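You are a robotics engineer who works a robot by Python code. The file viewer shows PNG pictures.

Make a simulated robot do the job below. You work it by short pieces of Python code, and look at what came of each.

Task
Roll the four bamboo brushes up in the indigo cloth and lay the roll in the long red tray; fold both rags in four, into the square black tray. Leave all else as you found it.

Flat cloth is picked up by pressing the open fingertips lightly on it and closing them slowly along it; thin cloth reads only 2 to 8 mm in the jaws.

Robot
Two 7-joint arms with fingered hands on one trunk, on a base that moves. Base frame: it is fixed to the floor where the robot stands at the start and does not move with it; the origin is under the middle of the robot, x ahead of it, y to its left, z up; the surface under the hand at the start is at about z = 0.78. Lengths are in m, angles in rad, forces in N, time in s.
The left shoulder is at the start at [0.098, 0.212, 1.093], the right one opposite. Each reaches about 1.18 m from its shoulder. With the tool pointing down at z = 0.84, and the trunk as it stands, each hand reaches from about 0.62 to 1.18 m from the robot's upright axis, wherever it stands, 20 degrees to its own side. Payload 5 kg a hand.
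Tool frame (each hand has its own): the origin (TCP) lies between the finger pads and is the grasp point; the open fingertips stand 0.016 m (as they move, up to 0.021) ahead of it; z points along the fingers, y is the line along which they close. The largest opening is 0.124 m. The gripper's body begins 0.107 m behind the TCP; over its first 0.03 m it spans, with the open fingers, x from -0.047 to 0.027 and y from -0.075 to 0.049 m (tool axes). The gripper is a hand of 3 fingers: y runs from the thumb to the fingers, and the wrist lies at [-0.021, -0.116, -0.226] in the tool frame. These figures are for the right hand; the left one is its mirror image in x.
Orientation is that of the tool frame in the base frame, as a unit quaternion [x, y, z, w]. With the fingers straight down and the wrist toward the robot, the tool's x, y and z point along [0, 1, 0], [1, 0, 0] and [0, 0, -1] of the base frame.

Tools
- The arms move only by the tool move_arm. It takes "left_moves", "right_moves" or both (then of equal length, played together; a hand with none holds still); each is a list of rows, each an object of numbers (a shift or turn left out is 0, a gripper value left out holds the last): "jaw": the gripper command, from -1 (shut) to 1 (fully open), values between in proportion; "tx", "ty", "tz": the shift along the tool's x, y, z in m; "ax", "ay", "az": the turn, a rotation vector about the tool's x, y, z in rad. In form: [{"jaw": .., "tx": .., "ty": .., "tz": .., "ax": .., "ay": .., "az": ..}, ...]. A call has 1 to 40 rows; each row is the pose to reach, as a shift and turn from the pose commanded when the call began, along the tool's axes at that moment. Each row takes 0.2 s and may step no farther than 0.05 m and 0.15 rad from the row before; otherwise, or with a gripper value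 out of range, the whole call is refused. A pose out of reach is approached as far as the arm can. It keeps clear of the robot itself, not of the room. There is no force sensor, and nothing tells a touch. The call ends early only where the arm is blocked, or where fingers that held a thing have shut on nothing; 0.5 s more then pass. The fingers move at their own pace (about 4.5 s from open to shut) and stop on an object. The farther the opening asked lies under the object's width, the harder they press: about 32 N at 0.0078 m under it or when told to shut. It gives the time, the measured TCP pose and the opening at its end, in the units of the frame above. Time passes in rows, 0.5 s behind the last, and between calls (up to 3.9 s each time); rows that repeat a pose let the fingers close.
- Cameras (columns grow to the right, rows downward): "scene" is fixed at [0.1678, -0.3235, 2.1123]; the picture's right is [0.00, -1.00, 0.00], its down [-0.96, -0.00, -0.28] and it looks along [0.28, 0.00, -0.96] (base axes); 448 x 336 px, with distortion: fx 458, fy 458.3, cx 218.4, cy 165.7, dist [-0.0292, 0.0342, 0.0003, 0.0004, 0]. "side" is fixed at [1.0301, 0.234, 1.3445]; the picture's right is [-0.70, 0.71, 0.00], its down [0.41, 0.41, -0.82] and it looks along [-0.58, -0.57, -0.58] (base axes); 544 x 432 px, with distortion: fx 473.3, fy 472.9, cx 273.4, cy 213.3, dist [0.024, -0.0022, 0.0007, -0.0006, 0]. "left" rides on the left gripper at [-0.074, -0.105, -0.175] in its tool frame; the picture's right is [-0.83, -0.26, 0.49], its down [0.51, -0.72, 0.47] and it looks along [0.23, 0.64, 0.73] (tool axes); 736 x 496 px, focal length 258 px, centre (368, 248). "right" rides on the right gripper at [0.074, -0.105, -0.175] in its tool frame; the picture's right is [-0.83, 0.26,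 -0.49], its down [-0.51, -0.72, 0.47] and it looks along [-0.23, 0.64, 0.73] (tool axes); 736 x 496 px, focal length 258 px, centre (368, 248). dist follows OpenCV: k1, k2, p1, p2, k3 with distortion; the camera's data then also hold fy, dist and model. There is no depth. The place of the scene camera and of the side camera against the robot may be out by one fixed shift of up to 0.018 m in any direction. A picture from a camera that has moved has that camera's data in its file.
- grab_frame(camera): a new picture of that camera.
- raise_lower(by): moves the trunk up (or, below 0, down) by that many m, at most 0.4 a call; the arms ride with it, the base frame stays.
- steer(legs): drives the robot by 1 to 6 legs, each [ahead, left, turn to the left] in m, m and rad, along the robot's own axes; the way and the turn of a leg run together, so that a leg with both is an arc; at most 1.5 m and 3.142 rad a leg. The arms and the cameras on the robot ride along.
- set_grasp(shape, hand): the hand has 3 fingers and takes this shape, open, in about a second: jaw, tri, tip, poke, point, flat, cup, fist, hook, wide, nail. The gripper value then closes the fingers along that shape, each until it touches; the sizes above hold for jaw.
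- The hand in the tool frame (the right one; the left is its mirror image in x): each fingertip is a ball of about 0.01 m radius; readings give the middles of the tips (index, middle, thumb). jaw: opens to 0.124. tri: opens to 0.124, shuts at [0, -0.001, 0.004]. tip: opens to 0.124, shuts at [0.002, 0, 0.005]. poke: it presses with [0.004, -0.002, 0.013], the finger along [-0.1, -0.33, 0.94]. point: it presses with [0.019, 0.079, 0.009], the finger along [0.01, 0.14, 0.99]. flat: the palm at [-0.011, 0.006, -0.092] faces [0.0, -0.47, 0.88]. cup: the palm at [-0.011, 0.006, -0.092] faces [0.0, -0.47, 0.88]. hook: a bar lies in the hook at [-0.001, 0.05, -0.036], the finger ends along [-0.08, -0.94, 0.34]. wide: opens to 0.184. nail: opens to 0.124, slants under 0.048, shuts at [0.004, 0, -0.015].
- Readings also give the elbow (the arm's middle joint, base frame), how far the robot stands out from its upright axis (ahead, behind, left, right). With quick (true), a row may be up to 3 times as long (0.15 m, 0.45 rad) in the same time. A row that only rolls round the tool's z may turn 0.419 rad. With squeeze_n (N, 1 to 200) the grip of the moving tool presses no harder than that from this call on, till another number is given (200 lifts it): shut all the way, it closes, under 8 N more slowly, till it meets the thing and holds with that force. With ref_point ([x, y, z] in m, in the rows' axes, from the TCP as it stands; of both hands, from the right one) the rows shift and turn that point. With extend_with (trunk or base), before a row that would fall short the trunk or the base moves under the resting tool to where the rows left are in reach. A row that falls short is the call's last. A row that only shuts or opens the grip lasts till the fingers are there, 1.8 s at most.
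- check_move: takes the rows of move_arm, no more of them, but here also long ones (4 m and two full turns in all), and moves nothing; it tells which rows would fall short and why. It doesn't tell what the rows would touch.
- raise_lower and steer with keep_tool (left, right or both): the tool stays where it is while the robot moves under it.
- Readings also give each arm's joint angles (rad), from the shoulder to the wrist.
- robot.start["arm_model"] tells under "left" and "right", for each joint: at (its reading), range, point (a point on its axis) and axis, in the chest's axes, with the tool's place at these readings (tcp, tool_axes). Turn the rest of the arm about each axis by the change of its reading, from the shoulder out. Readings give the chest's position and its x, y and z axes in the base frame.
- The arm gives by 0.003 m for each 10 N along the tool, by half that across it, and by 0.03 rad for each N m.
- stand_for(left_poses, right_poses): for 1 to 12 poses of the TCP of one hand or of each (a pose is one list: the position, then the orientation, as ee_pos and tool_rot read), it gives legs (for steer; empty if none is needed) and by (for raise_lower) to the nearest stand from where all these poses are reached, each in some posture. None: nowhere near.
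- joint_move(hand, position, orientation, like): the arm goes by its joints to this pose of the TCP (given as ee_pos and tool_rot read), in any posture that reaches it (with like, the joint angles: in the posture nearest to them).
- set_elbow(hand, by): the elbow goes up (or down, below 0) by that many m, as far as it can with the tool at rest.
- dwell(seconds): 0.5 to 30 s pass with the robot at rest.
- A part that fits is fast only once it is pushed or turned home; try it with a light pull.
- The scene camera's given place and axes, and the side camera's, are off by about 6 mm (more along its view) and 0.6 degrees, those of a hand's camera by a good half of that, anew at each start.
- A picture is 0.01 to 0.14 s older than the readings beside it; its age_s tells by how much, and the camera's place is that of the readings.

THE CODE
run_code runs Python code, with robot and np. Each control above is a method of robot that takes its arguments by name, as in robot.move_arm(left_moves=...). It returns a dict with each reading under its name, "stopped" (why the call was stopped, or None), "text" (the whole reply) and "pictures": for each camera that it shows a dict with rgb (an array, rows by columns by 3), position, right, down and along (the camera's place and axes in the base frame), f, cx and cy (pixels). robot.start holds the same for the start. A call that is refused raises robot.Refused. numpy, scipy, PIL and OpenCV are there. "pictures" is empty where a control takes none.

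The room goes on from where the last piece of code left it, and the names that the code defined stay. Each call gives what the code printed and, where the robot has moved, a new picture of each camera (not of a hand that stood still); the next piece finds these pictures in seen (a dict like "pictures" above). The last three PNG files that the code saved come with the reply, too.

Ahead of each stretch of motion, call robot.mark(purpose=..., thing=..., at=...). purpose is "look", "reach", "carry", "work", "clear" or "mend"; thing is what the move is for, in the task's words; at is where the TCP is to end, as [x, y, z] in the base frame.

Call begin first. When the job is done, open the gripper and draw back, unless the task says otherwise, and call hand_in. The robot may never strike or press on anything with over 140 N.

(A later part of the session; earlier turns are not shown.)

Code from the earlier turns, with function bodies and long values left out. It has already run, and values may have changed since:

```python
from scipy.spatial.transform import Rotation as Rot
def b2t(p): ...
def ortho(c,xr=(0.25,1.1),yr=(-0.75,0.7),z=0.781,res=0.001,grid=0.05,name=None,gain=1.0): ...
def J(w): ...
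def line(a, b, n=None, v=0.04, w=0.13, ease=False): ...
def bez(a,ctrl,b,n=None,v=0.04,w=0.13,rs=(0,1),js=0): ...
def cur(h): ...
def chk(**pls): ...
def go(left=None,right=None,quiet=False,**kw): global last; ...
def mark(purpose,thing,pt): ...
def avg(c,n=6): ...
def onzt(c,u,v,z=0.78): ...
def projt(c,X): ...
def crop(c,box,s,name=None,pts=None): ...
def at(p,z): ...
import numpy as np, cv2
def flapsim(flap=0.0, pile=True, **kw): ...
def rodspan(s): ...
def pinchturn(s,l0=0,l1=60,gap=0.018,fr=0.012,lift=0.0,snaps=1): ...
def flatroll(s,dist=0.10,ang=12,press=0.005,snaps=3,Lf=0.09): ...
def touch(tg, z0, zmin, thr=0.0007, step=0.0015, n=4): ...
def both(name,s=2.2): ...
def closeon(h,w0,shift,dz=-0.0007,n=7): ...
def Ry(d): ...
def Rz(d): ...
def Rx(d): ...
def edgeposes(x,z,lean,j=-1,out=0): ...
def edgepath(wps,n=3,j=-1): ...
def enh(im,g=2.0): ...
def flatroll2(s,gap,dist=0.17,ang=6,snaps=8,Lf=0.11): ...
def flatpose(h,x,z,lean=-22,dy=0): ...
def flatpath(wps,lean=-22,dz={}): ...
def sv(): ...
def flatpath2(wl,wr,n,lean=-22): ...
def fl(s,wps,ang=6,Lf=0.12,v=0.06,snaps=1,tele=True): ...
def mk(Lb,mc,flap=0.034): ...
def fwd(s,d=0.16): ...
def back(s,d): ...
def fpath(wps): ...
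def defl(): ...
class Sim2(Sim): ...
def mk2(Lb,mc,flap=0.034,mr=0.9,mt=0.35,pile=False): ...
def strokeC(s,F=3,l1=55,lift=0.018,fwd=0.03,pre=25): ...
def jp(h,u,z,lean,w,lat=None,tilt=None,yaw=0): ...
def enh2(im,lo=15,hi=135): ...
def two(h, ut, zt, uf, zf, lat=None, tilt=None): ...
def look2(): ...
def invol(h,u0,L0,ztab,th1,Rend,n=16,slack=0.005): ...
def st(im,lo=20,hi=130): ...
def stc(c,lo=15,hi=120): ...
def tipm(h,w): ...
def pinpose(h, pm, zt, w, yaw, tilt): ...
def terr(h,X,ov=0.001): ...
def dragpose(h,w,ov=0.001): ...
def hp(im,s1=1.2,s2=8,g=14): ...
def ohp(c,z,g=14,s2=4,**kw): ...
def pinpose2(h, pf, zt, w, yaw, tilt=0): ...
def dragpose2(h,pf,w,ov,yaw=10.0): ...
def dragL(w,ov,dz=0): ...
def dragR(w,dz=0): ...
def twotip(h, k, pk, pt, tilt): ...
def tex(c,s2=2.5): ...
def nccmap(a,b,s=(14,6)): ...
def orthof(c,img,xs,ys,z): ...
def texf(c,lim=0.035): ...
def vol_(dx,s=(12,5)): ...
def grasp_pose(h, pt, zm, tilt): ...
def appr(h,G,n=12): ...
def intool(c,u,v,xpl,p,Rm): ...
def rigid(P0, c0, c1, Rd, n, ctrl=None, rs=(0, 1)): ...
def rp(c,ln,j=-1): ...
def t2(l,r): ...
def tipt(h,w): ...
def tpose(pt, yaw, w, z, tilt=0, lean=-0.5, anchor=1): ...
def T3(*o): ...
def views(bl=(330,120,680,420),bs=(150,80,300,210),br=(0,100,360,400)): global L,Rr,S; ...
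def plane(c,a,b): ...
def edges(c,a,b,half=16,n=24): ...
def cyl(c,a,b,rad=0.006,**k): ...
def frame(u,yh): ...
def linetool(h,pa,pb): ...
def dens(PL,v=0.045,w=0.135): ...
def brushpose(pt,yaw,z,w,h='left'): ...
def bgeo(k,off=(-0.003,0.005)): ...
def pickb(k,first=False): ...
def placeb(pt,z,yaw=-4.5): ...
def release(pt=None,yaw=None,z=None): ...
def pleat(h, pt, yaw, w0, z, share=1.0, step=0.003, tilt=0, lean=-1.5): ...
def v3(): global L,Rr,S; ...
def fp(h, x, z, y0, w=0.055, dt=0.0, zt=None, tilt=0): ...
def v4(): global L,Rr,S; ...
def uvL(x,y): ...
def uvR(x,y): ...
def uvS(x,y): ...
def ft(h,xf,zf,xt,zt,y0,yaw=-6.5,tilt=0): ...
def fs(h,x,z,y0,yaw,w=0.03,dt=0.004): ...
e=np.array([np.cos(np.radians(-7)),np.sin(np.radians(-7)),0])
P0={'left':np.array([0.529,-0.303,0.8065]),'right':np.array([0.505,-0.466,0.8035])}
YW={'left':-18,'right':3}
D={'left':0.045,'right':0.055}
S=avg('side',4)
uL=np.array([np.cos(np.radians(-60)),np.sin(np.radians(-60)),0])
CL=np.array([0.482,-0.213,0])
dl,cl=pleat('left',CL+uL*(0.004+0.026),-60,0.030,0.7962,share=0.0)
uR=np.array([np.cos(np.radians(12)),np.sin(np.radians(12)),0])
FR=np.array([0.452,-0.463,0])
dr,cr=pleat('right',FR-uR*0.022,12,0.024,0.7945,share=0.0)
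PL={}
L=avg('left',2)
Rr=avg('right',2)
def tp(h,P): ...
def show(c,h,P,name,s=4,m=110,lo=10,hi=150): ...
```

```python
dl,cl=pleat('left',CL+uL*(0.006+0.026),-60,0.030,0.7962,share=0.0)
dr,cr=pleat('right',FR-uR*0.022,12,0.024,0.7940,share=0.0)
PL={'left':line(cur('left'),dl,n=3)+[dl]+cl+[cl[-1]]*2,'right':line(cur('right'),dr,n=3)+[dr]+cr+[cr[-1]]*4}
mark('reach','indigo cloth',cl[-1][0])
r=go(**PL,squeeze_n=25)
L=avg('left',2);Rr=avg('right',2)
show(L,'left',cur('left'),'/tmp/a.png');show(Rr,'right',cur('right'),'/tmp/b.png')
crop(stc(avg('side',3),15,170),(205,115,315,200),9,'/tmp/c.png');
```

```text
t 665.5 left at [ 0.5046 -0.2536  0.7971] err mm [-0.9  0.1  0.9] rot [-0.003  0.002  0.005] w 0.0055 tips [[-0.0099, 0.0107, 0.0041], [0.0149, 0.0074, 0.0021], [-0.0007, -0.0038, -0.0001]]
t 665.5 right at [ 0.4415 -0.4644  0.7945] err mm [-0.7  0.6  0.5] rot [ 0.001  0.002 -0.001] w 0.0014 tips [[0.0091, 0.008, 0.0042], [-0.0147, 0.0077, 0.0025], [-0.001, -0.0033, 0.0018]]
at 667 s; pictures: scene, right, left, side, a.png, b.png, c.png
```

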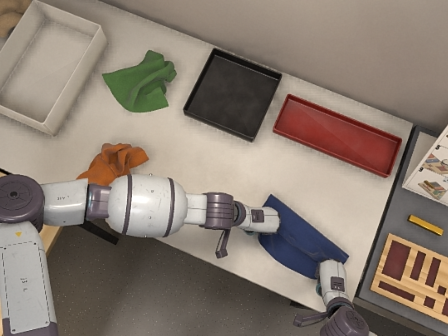

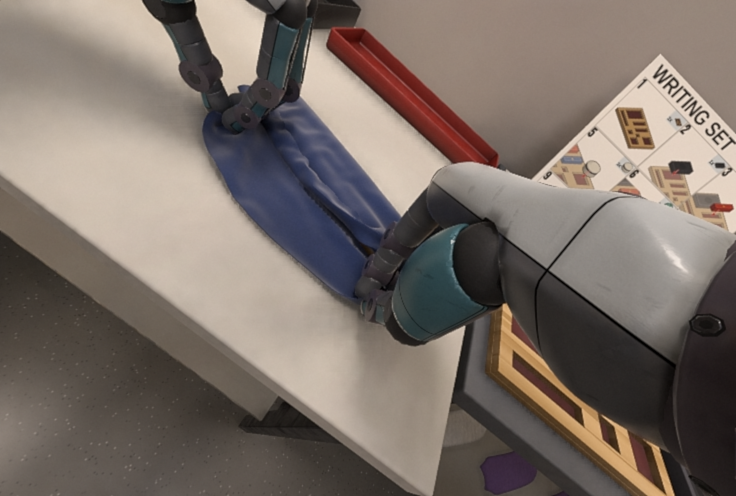

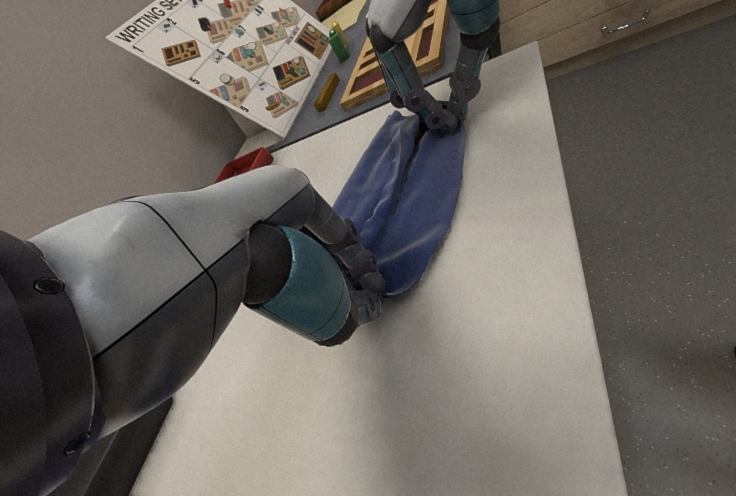

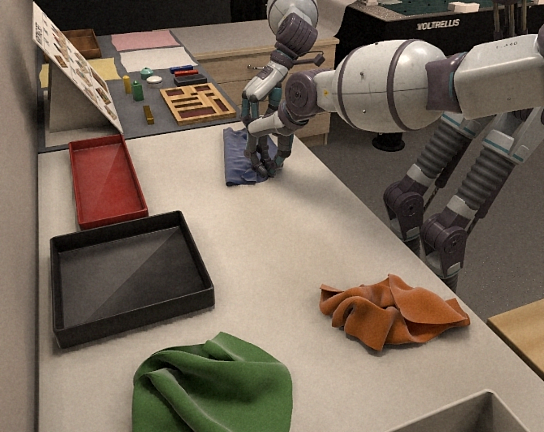

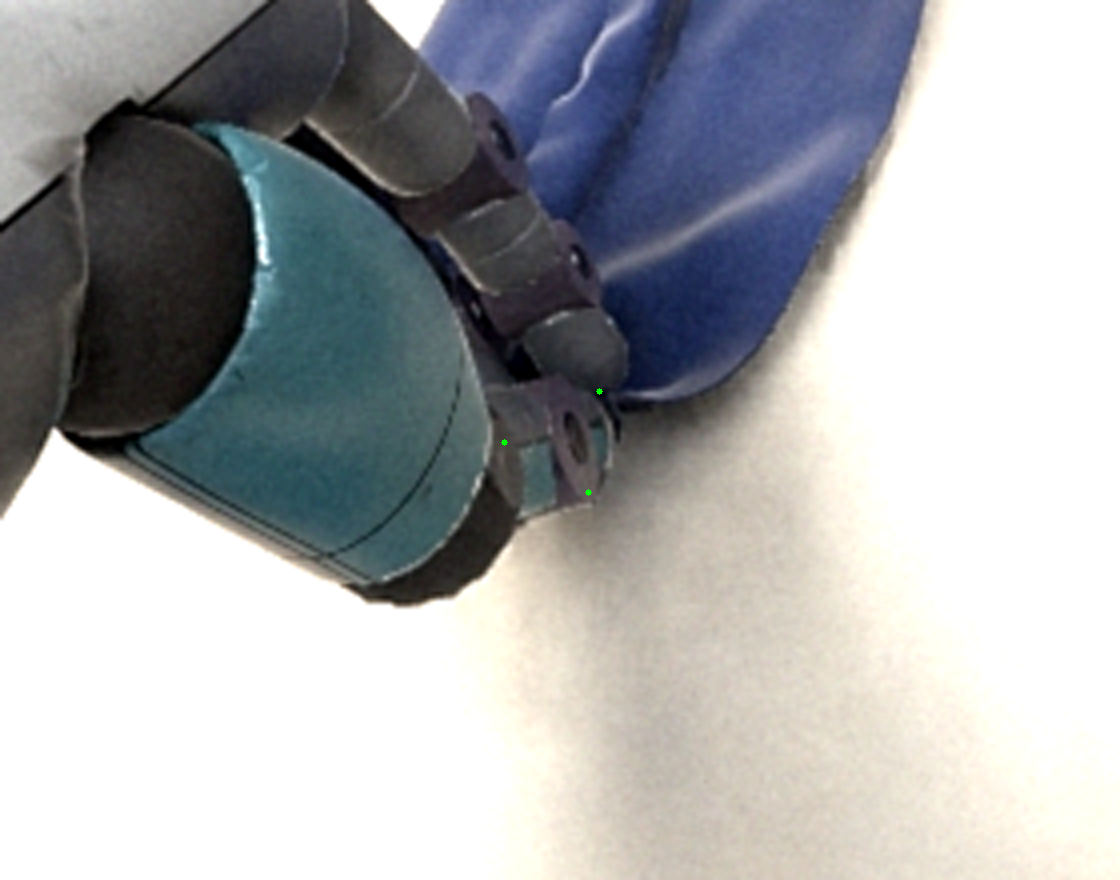

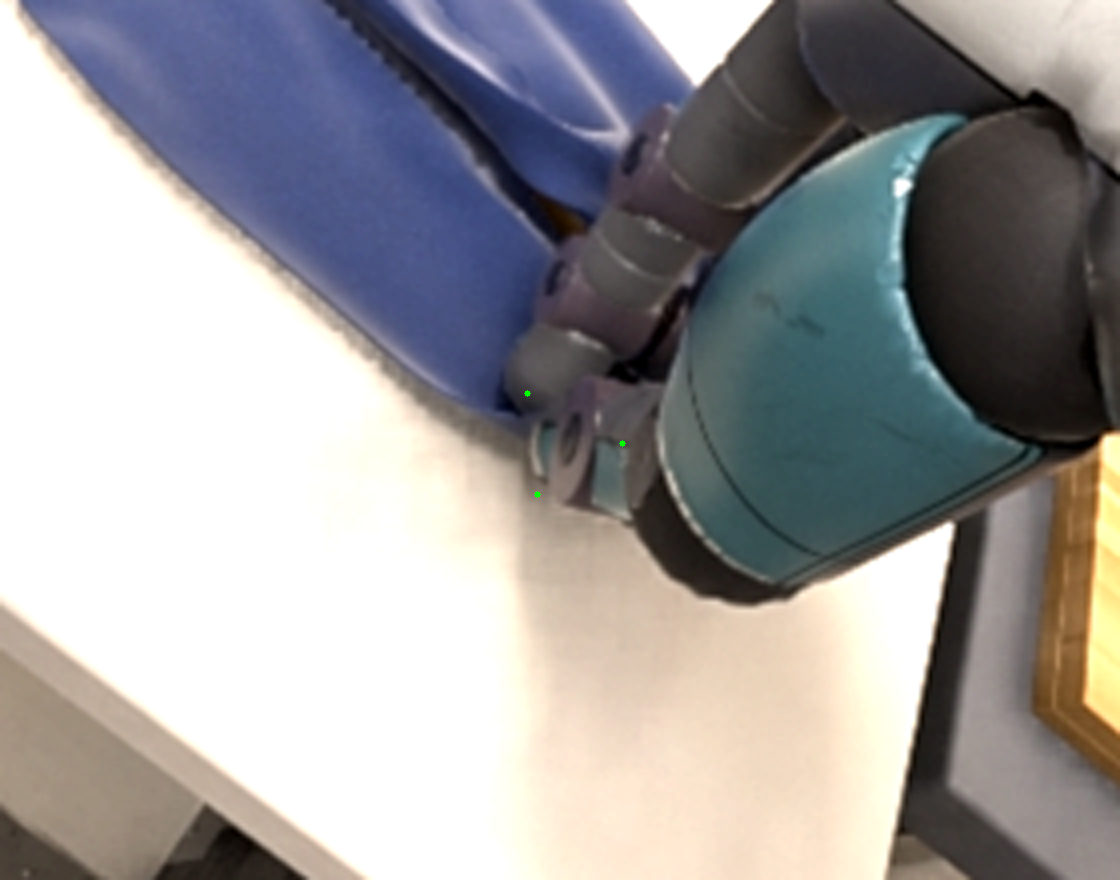

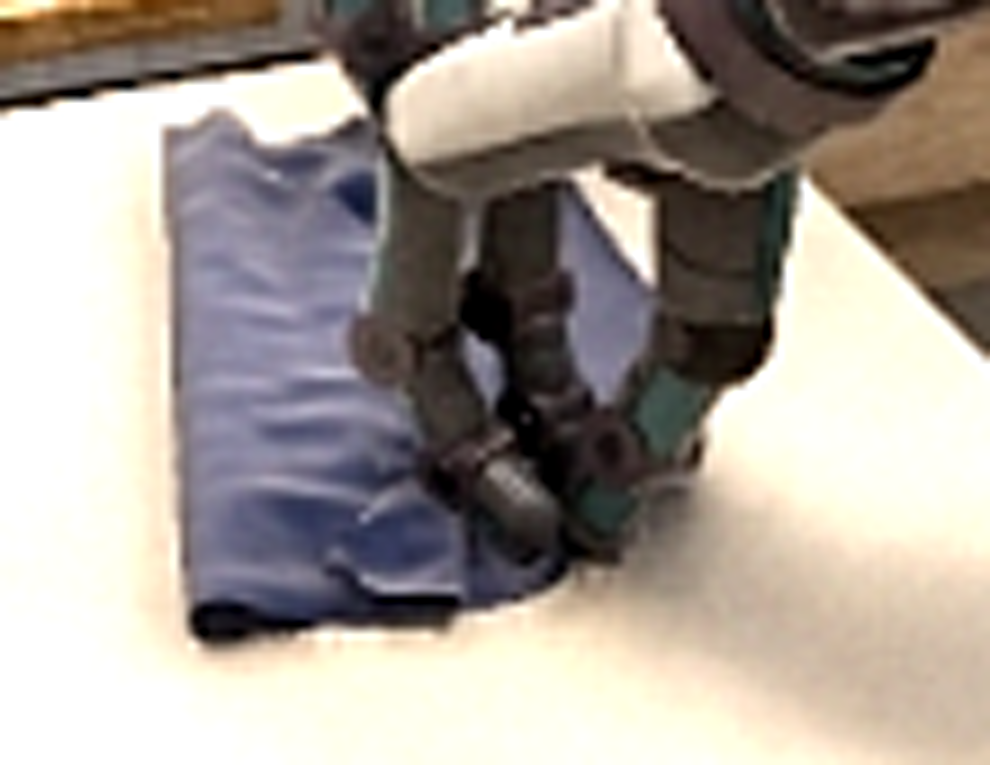

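```python
nn=np.array([np.cos(np.radians(-17)),np.sin(np.radians(-17)),0]);aa=np.array([-nn[1],nn[0],0])
G0={h:cur(h) for h in('left','right')}
def WP(h,s,z,lean=0,out=0.004,dyaw=0):
    p0,R0_,_=G0[h];sg=1 if h=='left' else -1
    p=at(p0+nn*(s-p0@nn)+aa*sg*out,z+(0.003 if h=='left' else 0))
    return (p,Rot.from_rotvec(aa*np.radians(lean)).as_matrix()@Rot.from_euler('z',dyaw,degrees=True).as_matrix()@R0_,-1)
keys=[(0.557,0.801,0,0.001),(0.559,0.810,0,0.002),(0.565,0.819,0,0.003),(0.573,0.827,1,0.004),(0.583,0.834,2,0.004),(0.593,0.841,3,0.004),(0.602,0.848,4,0.004),(0.610,0.855,5,0.004),(0.616,0.860,6,0.004)]
PL={h:[WP(h,*k) for k in keys] for h in G0}
mark('work','indigo cloth',PL['left'][-1][0])
r=go(**PL)
def v5(bs=(195,105,305,200)):
    global L,Rr,S
    L=avg('left',2);Rr=avg('right',2);S=avg('side',4)
    crop(stc(L,10,150),(280,60,620,380),3,'/tmp/a.png');crop(stc(Rr,10,150),(140,60,480,380),3,'/tmp/b.png');crop(stc(S,15,170),bs,9,'/tmp/c.png')
v5()
```

```text
t 670.0 left at [ 0.5619 -0.2666  0.8629] err mm [-0.6  0.4 -0.1] rot [-0.001 -0.003  0.003] w 0.0055 tips [[-0.0099, 0.0107, 0.0041], [0.0149, 0.0074, 0.0021], [-0.0007, -0.0038, -0.0001]]
t 670.0 right at [ 0.4954 -0.4852  0.8598] err mm [-0.3  0.4 -0.2] rot [-0.003 -0.002  0.003] w 0.0001 tips [[0.0078, 0.0078, 0.0043], [-0.0146, 0.0072, 0.0039], [-0.0021, -0.0043, 0.0012]]
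at 672 s; pictures: scene, right, left, side, a.png, b.png, c.png
```

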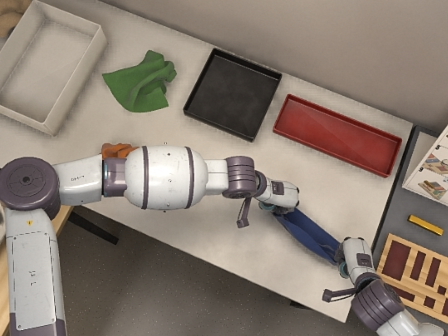

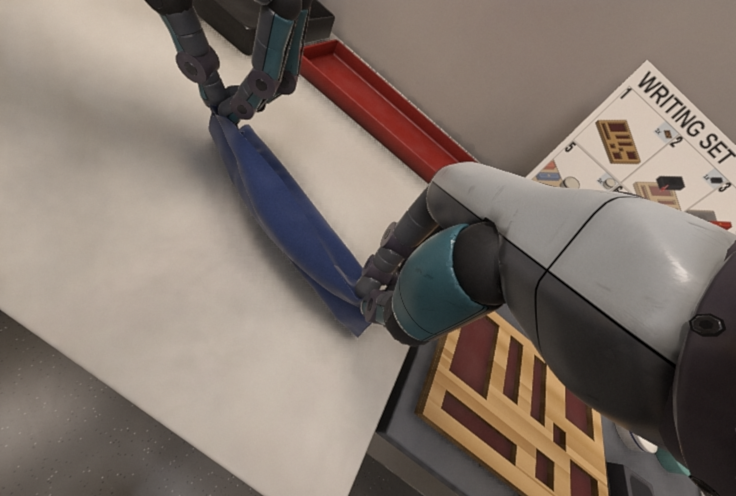

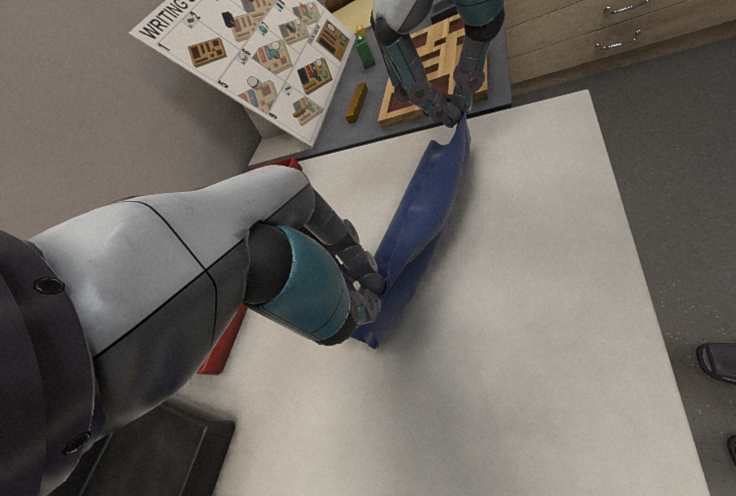

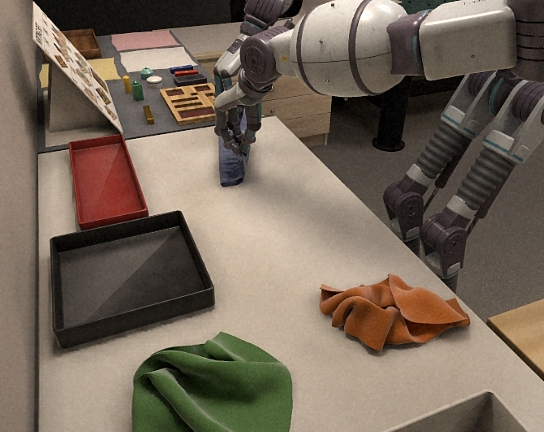

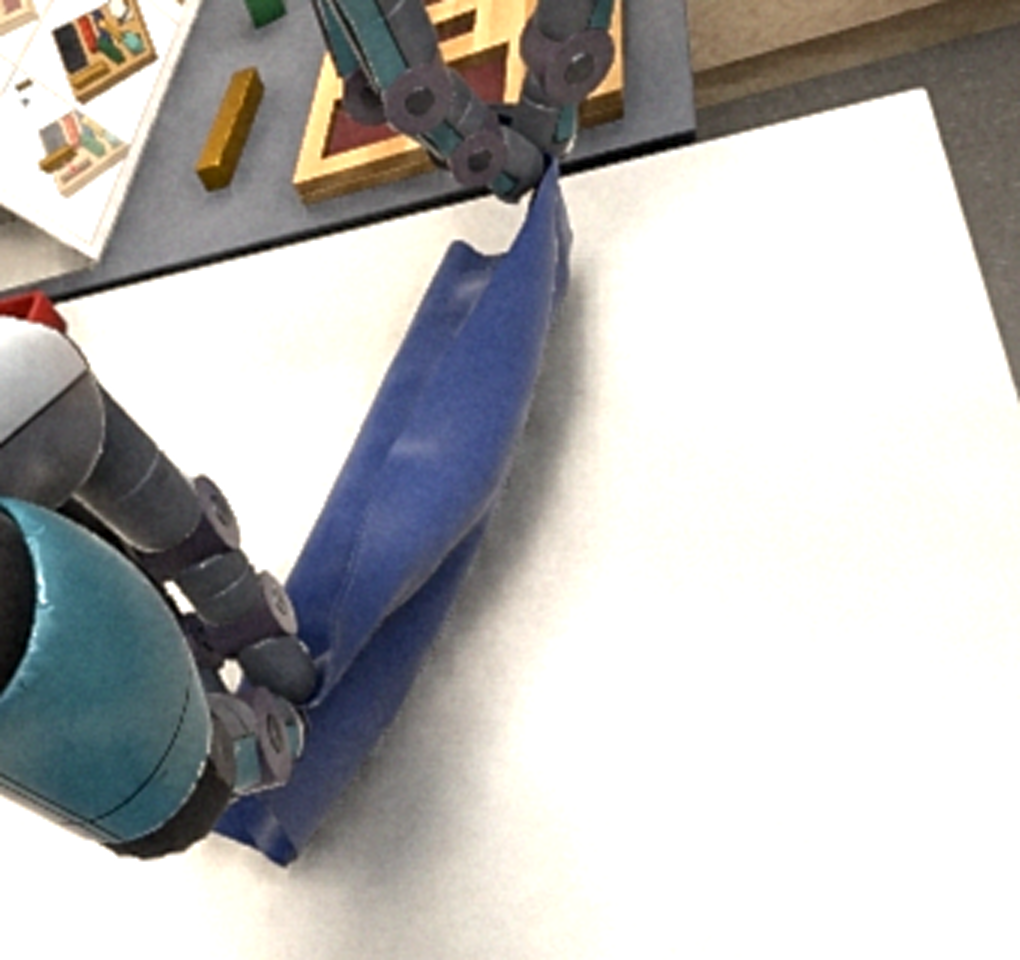

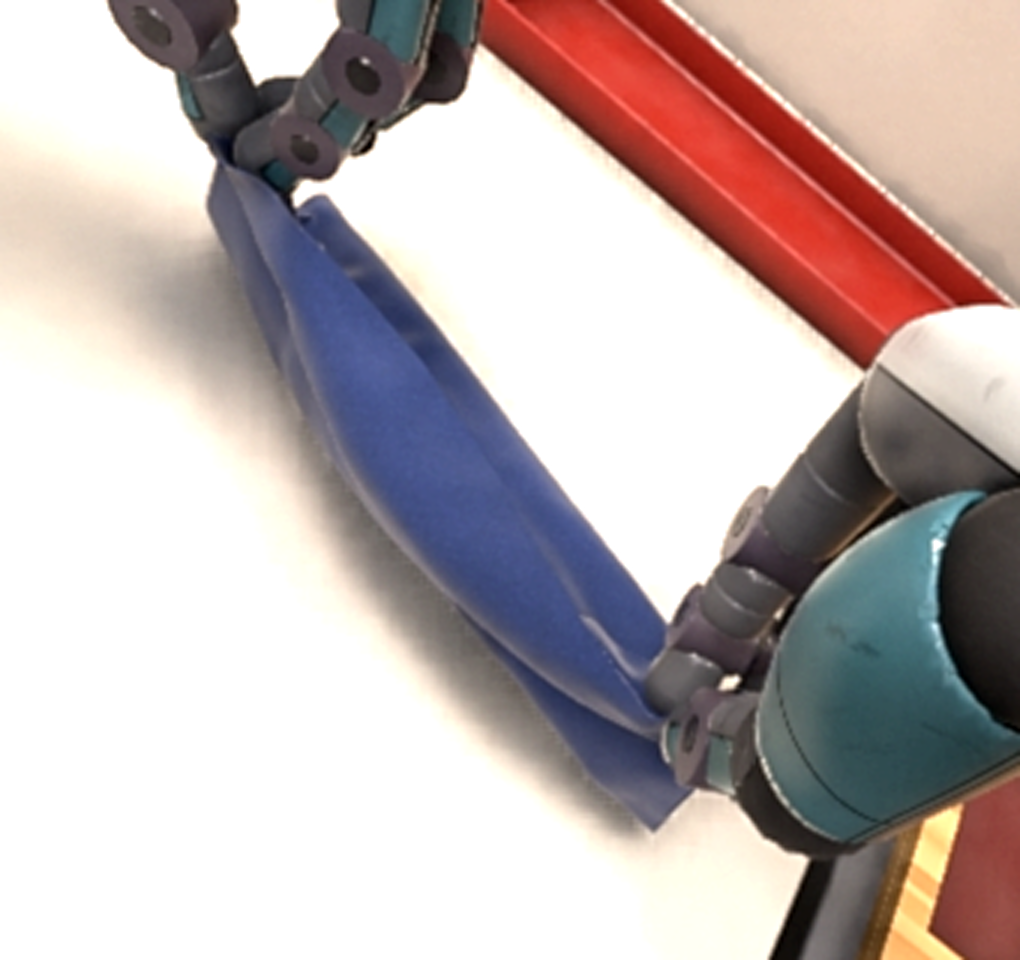

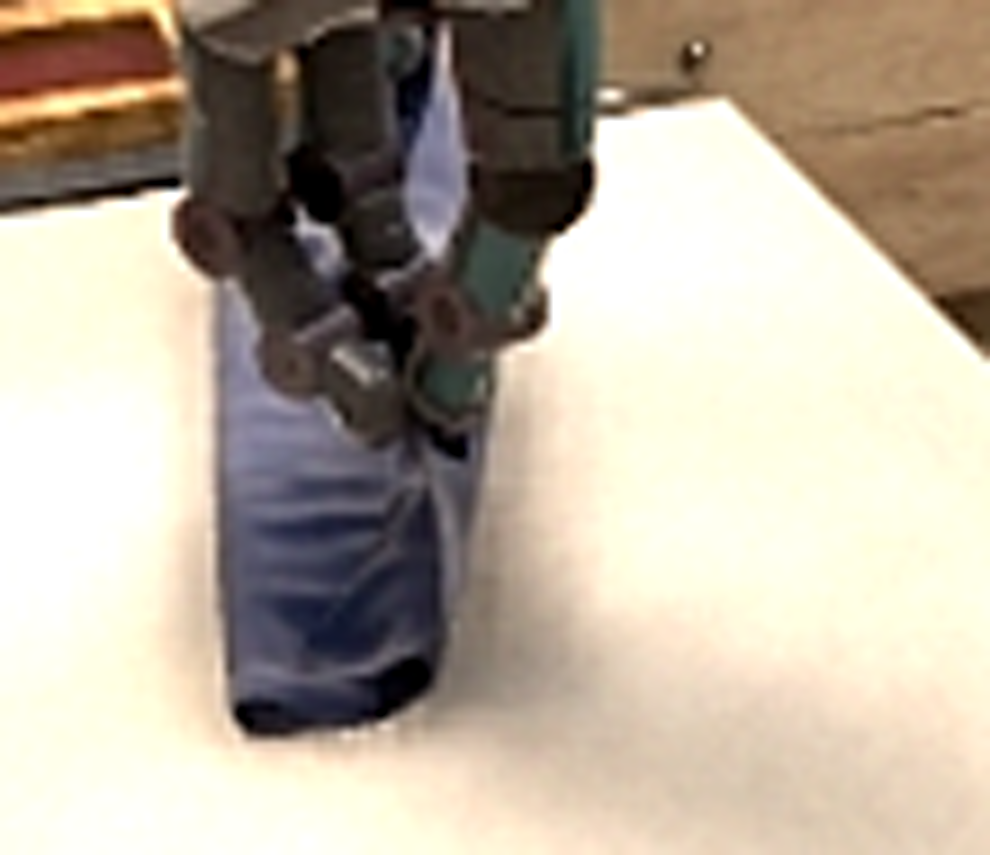

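```python
C=avg('scene',4)
ortho(stc(L,10,150),(0.44,0.70),(-0.56,-0.18),z=0.79,res=0.0004,grid=0.02,name='/tmp/a.png')
ortho(stc(Rr,10,150),(0.44,0.70),(-0.56,-0.18),z=0.79,res=0.0004,grid=0.02,name='/tmp/b.png')
ortho(stc(C,10,150),(0.44,0.70),(-0.56,-0.18),z=0.79,res=0.0004,grid=0.02,name='/tmp/c.png')
for uv in[(235,715),(300,735),(440,680),(425,660),(330,620)]:
    p=onzt(S,195+uv[0]/9,105+uv[1]/9,0.785);print(uv,p.round(3),round(p@nn,3))
for c in(L,Rr,S,C): p=b2t(c['position']);print(p.round(3),round(p@nn,3),round(p@aa,3))
```

```text
(235, 715) [ 0.623 -0.254  0.785] 0.67
(300, 735) [ 0.611 -0.239  0.785] 0.654
(440, 680) [ 0.57  -0.251  0.785] 0.619
(425, 660) [ 0.571 -0.262  0.785] 0.622
(330, 620) [ 0.587 -0.29   0.785] 0.646
[ 0.46  -0.214  1.045] 0.503 -0.07
[ 0.39  -0.441  1.043] 0.502 -0.308
[0.85  0.628 1.344] 0.629 0.849
[ 0.284 -0.229  2.112] 0.338 -0.136
at 677 s; pictures: a.png, b.png, c.png
```

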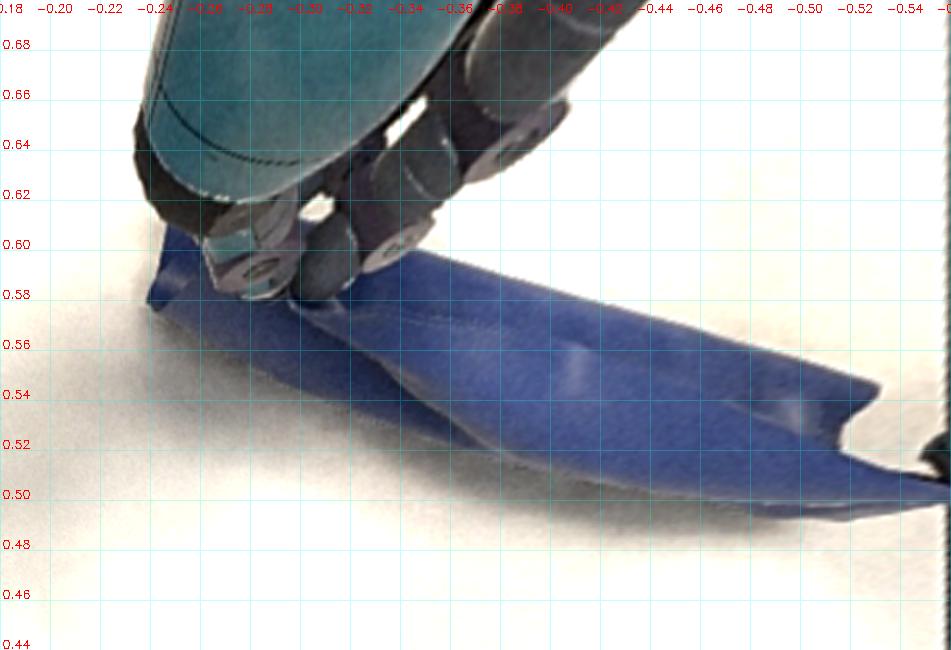

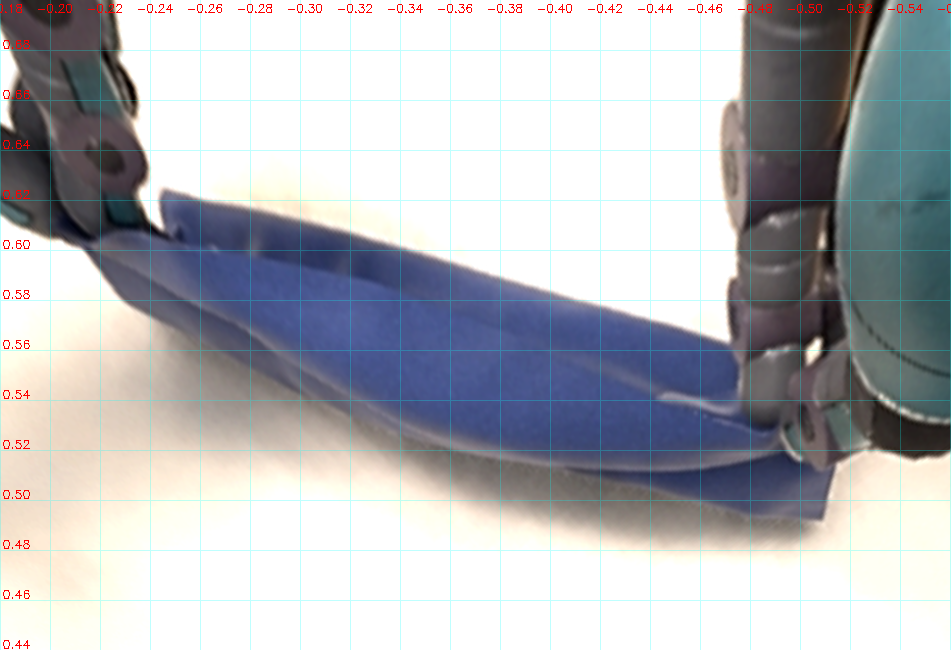

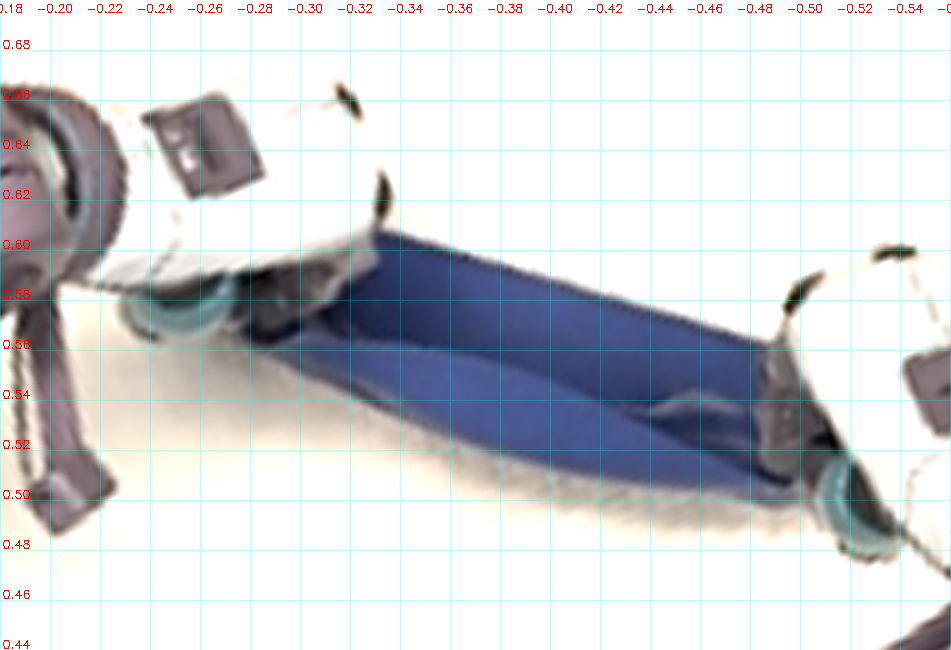

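```python
keys=[(0.625,0.867,7),(0.634,0.874,8),(0.644,0.880,10),(0.655,0.882,12)]
for th,ln in((72,14),(63,16),(54,19),(45,22),(36,24),(27,26)):
    f=0.083-0.004*np.radians(90-th);keys.append((0.645+f*np.cos(np.radians(th)),0.802+f*np.sin(np.radians(th)),ln))
print(np.round(keys,3))
PL={h:[WP(h,*k,out=0.005) for k in keys] for h in G0}
chk(**{h:PL[h]+[WP(h,0.72,0.808,30)] for h in PL})
mark('work','indigo cloth',PL['left'][-1][0])
r=go(**PL)
v5((180,105,290,200))
```

```text
[[ 0.625  0.867  7.   ]
 [ 0.634  0.874  8.   ]
 [ 0.644  0.88  10.   ]
 [ 0.655  0.882 12.   ]
 [ 0.67   0.88  14.   ]
 [ 0.682  0.874 16.   ]
 [ 0.692  0.867 19.   ]
 [ 0.701  0.858 22.   ]
 [ 0.709  0.849 24.   ]
 [ 0.715  0.838 26.   ]]
CHECK every row is in reach
left fingertips at the last pose, as now bent (base frame): [[0.477, -0.548, 0.807], [0.5, -0.542, 0.8], [0.486, -0.533, 0.812]]
right fingertips at the last pose, as now bent (base frame): [[0.346, -0.704, 0.803], [0.339, -0.725, 0.798], [0.333, -0.712, 0.808]]
t 683.2 left at [ 0.6576 -0.2948  0.8406] err mm [ 0.1  0.2 -0.1] rot [-0.001 -0.004 -0.002] w 0.0046 tips [[-0.0097, 0.0101, 0.0041], [0.0149, 0.0074, 0.0021], [0.0006, -0.0051, 0.0016]]
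t 683.2 right at [ 0.5903 -0.5156  0.8382] err mm [ 0.2 -0.1  0.5] rot [0.002 0.    0.   ] w 0.0 tips [[0.0078, 0.0078, 0.0043], [-0.0146, 0.0072, 0.0039], [-0.0021, -0.0043, 0.0012]]
at 684 s; pictures: scene, right, left, side, a.png, b.png, c.png
```

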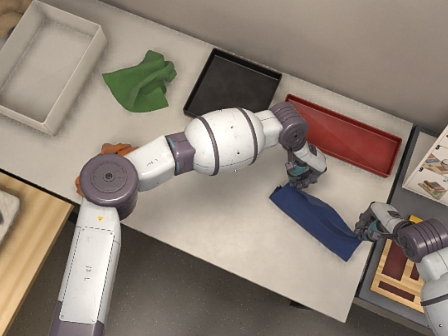

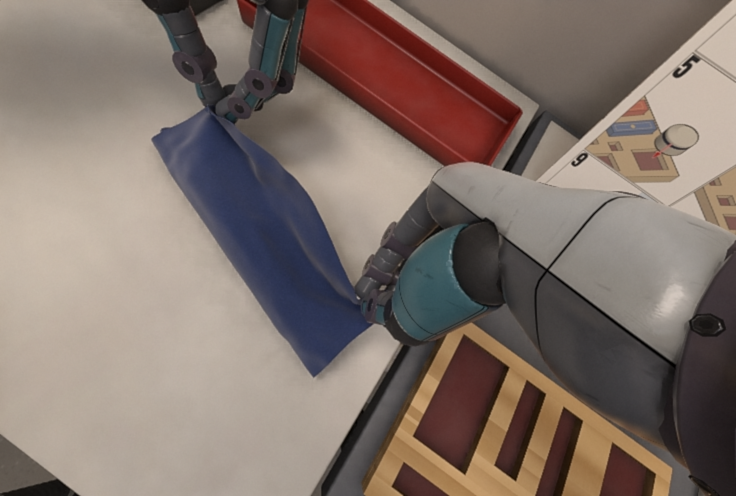

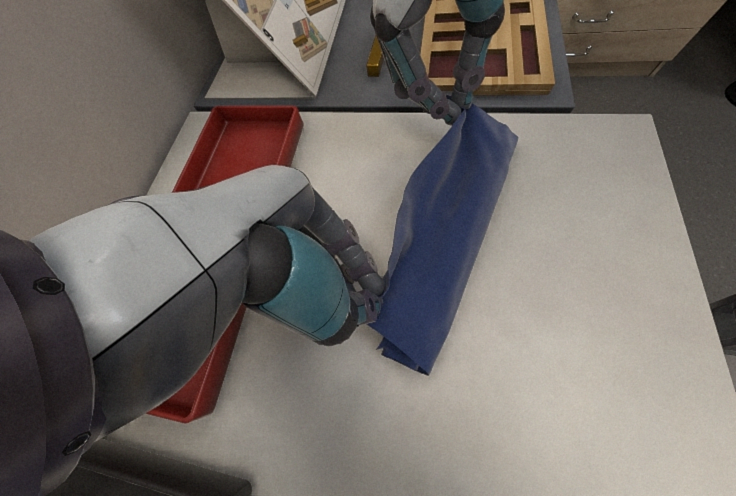

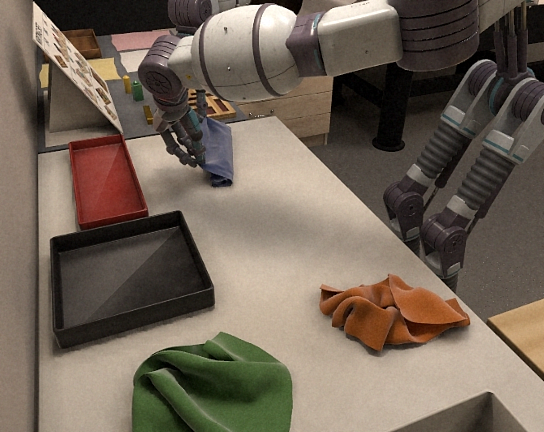

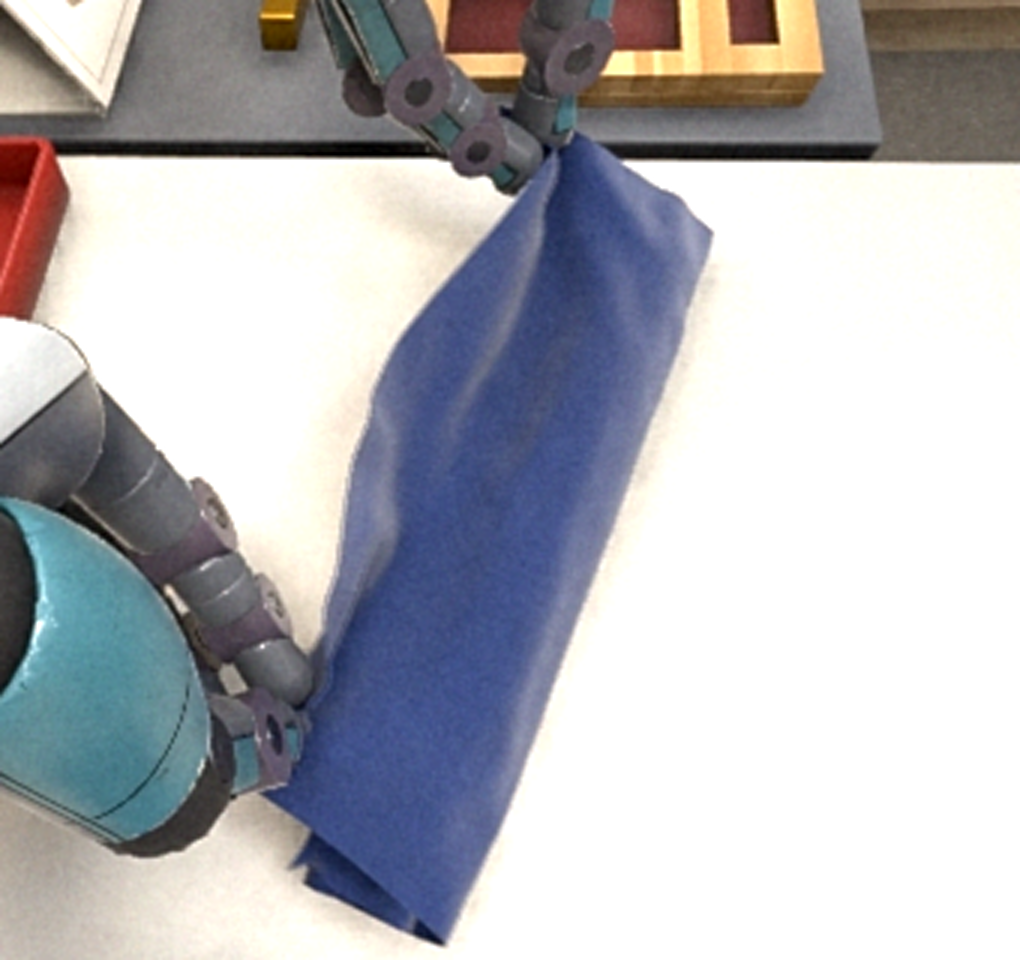

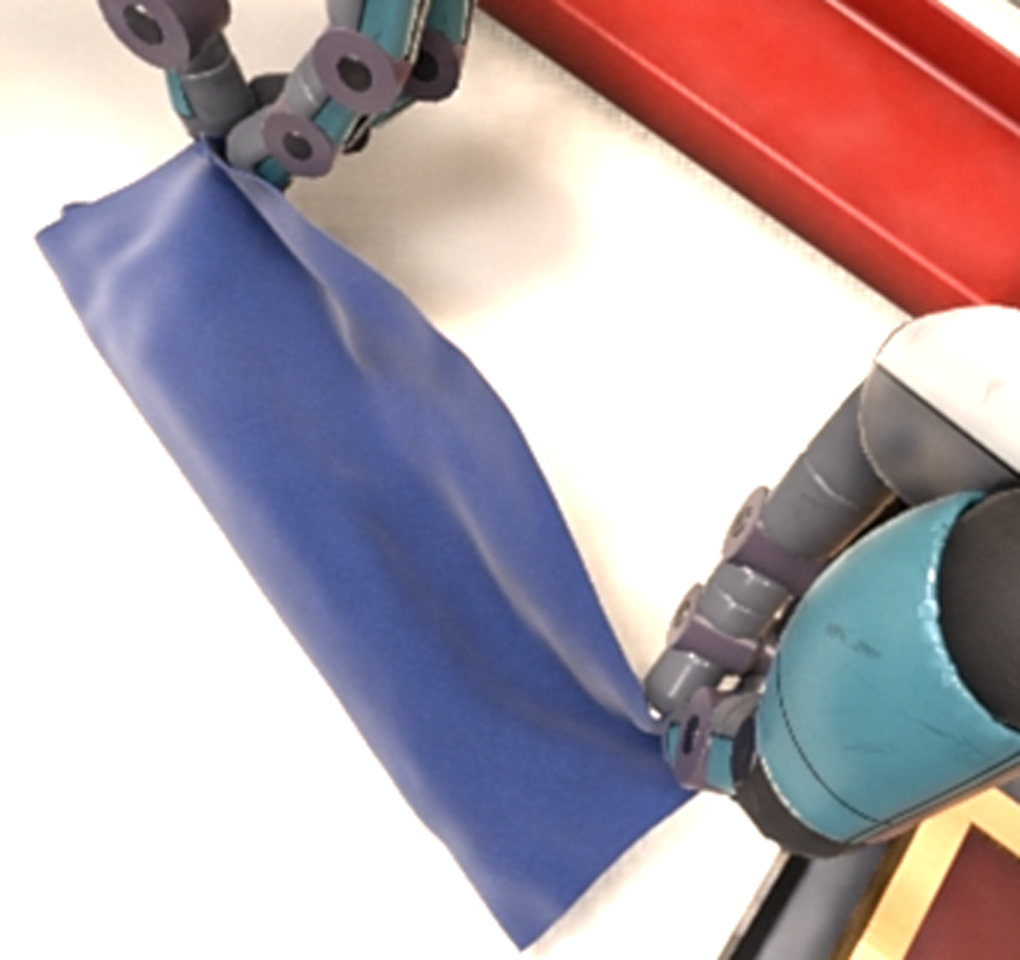

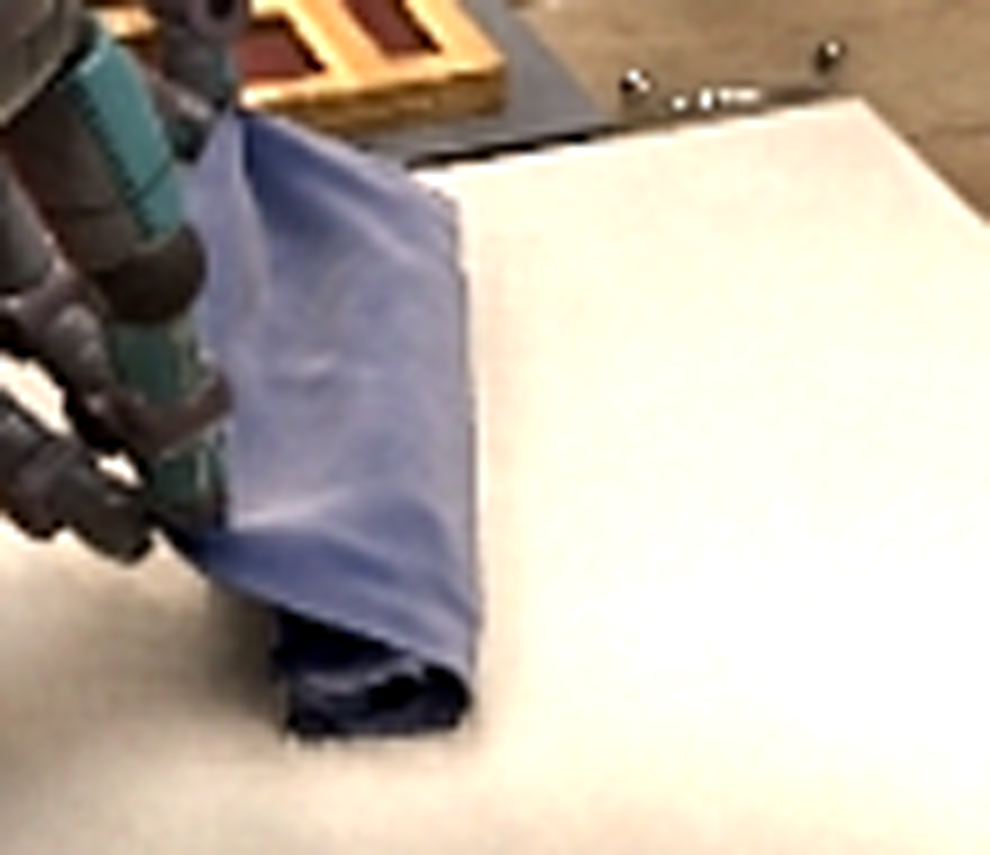

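```python
keys=[(0.719,0.828,28),(0.721,0.818,29),(0.721,0.810,30)]
PL={h:[WP(h,*k,out=0.005) for k in keys] for h in G0}
mark('work','indigo cloth',PL['left'][-1][0])
for h in PL:
    p,Rm,_=PL[h][-1];PL[h]+=[(p,Rm,J(0.016))]
r=go(**PL,quiet=True)
PL={}
for h in G0:
    rows=[]
    for s,z,ln,w in[(0.725,0.812,29,0.021),(0.732,0.816,27,0.026),(0.741,0.824,24,0.03),(0.748,0.838,20,0.034),(0.750,0.856,15,0.038)]:
        p,Rm,_=WP(h,s,z,ln,out=0.005);rows.append((p,Rm,J(w)))
    PL[h]=rows
mark('clear','indigo cloth',PL['left'][-1][0])
r=go(**PL)
v5((180,105,290,200))
```

```text
t 687.9 left at [ 0.6913 -0.305   0.8586] err mm [ 0.4  0.2 -0.4] rot [-0.004  0.004 -0.004] w 0.0363 tips [[-0.009, 0.0284, 0.0057], [0.0165, 0.0289, 0.005], [0.0002, -0.0292, 0.0036]]
t 687.9 right at [ 0.6235 -0.5256  0.856 ] err mm [-0.   0.1  0. ] rot [ 0.     0.001 -0.002] w 0.0356 tips [[0.0084, 0.0295, 0.0048], [-0.0165, 0.0279, 0.0055], [-0.0001, -0.0291, 0.0039]]
at 688 s; pictures: scene, right, left, side, a.png, b.png, c.png
```

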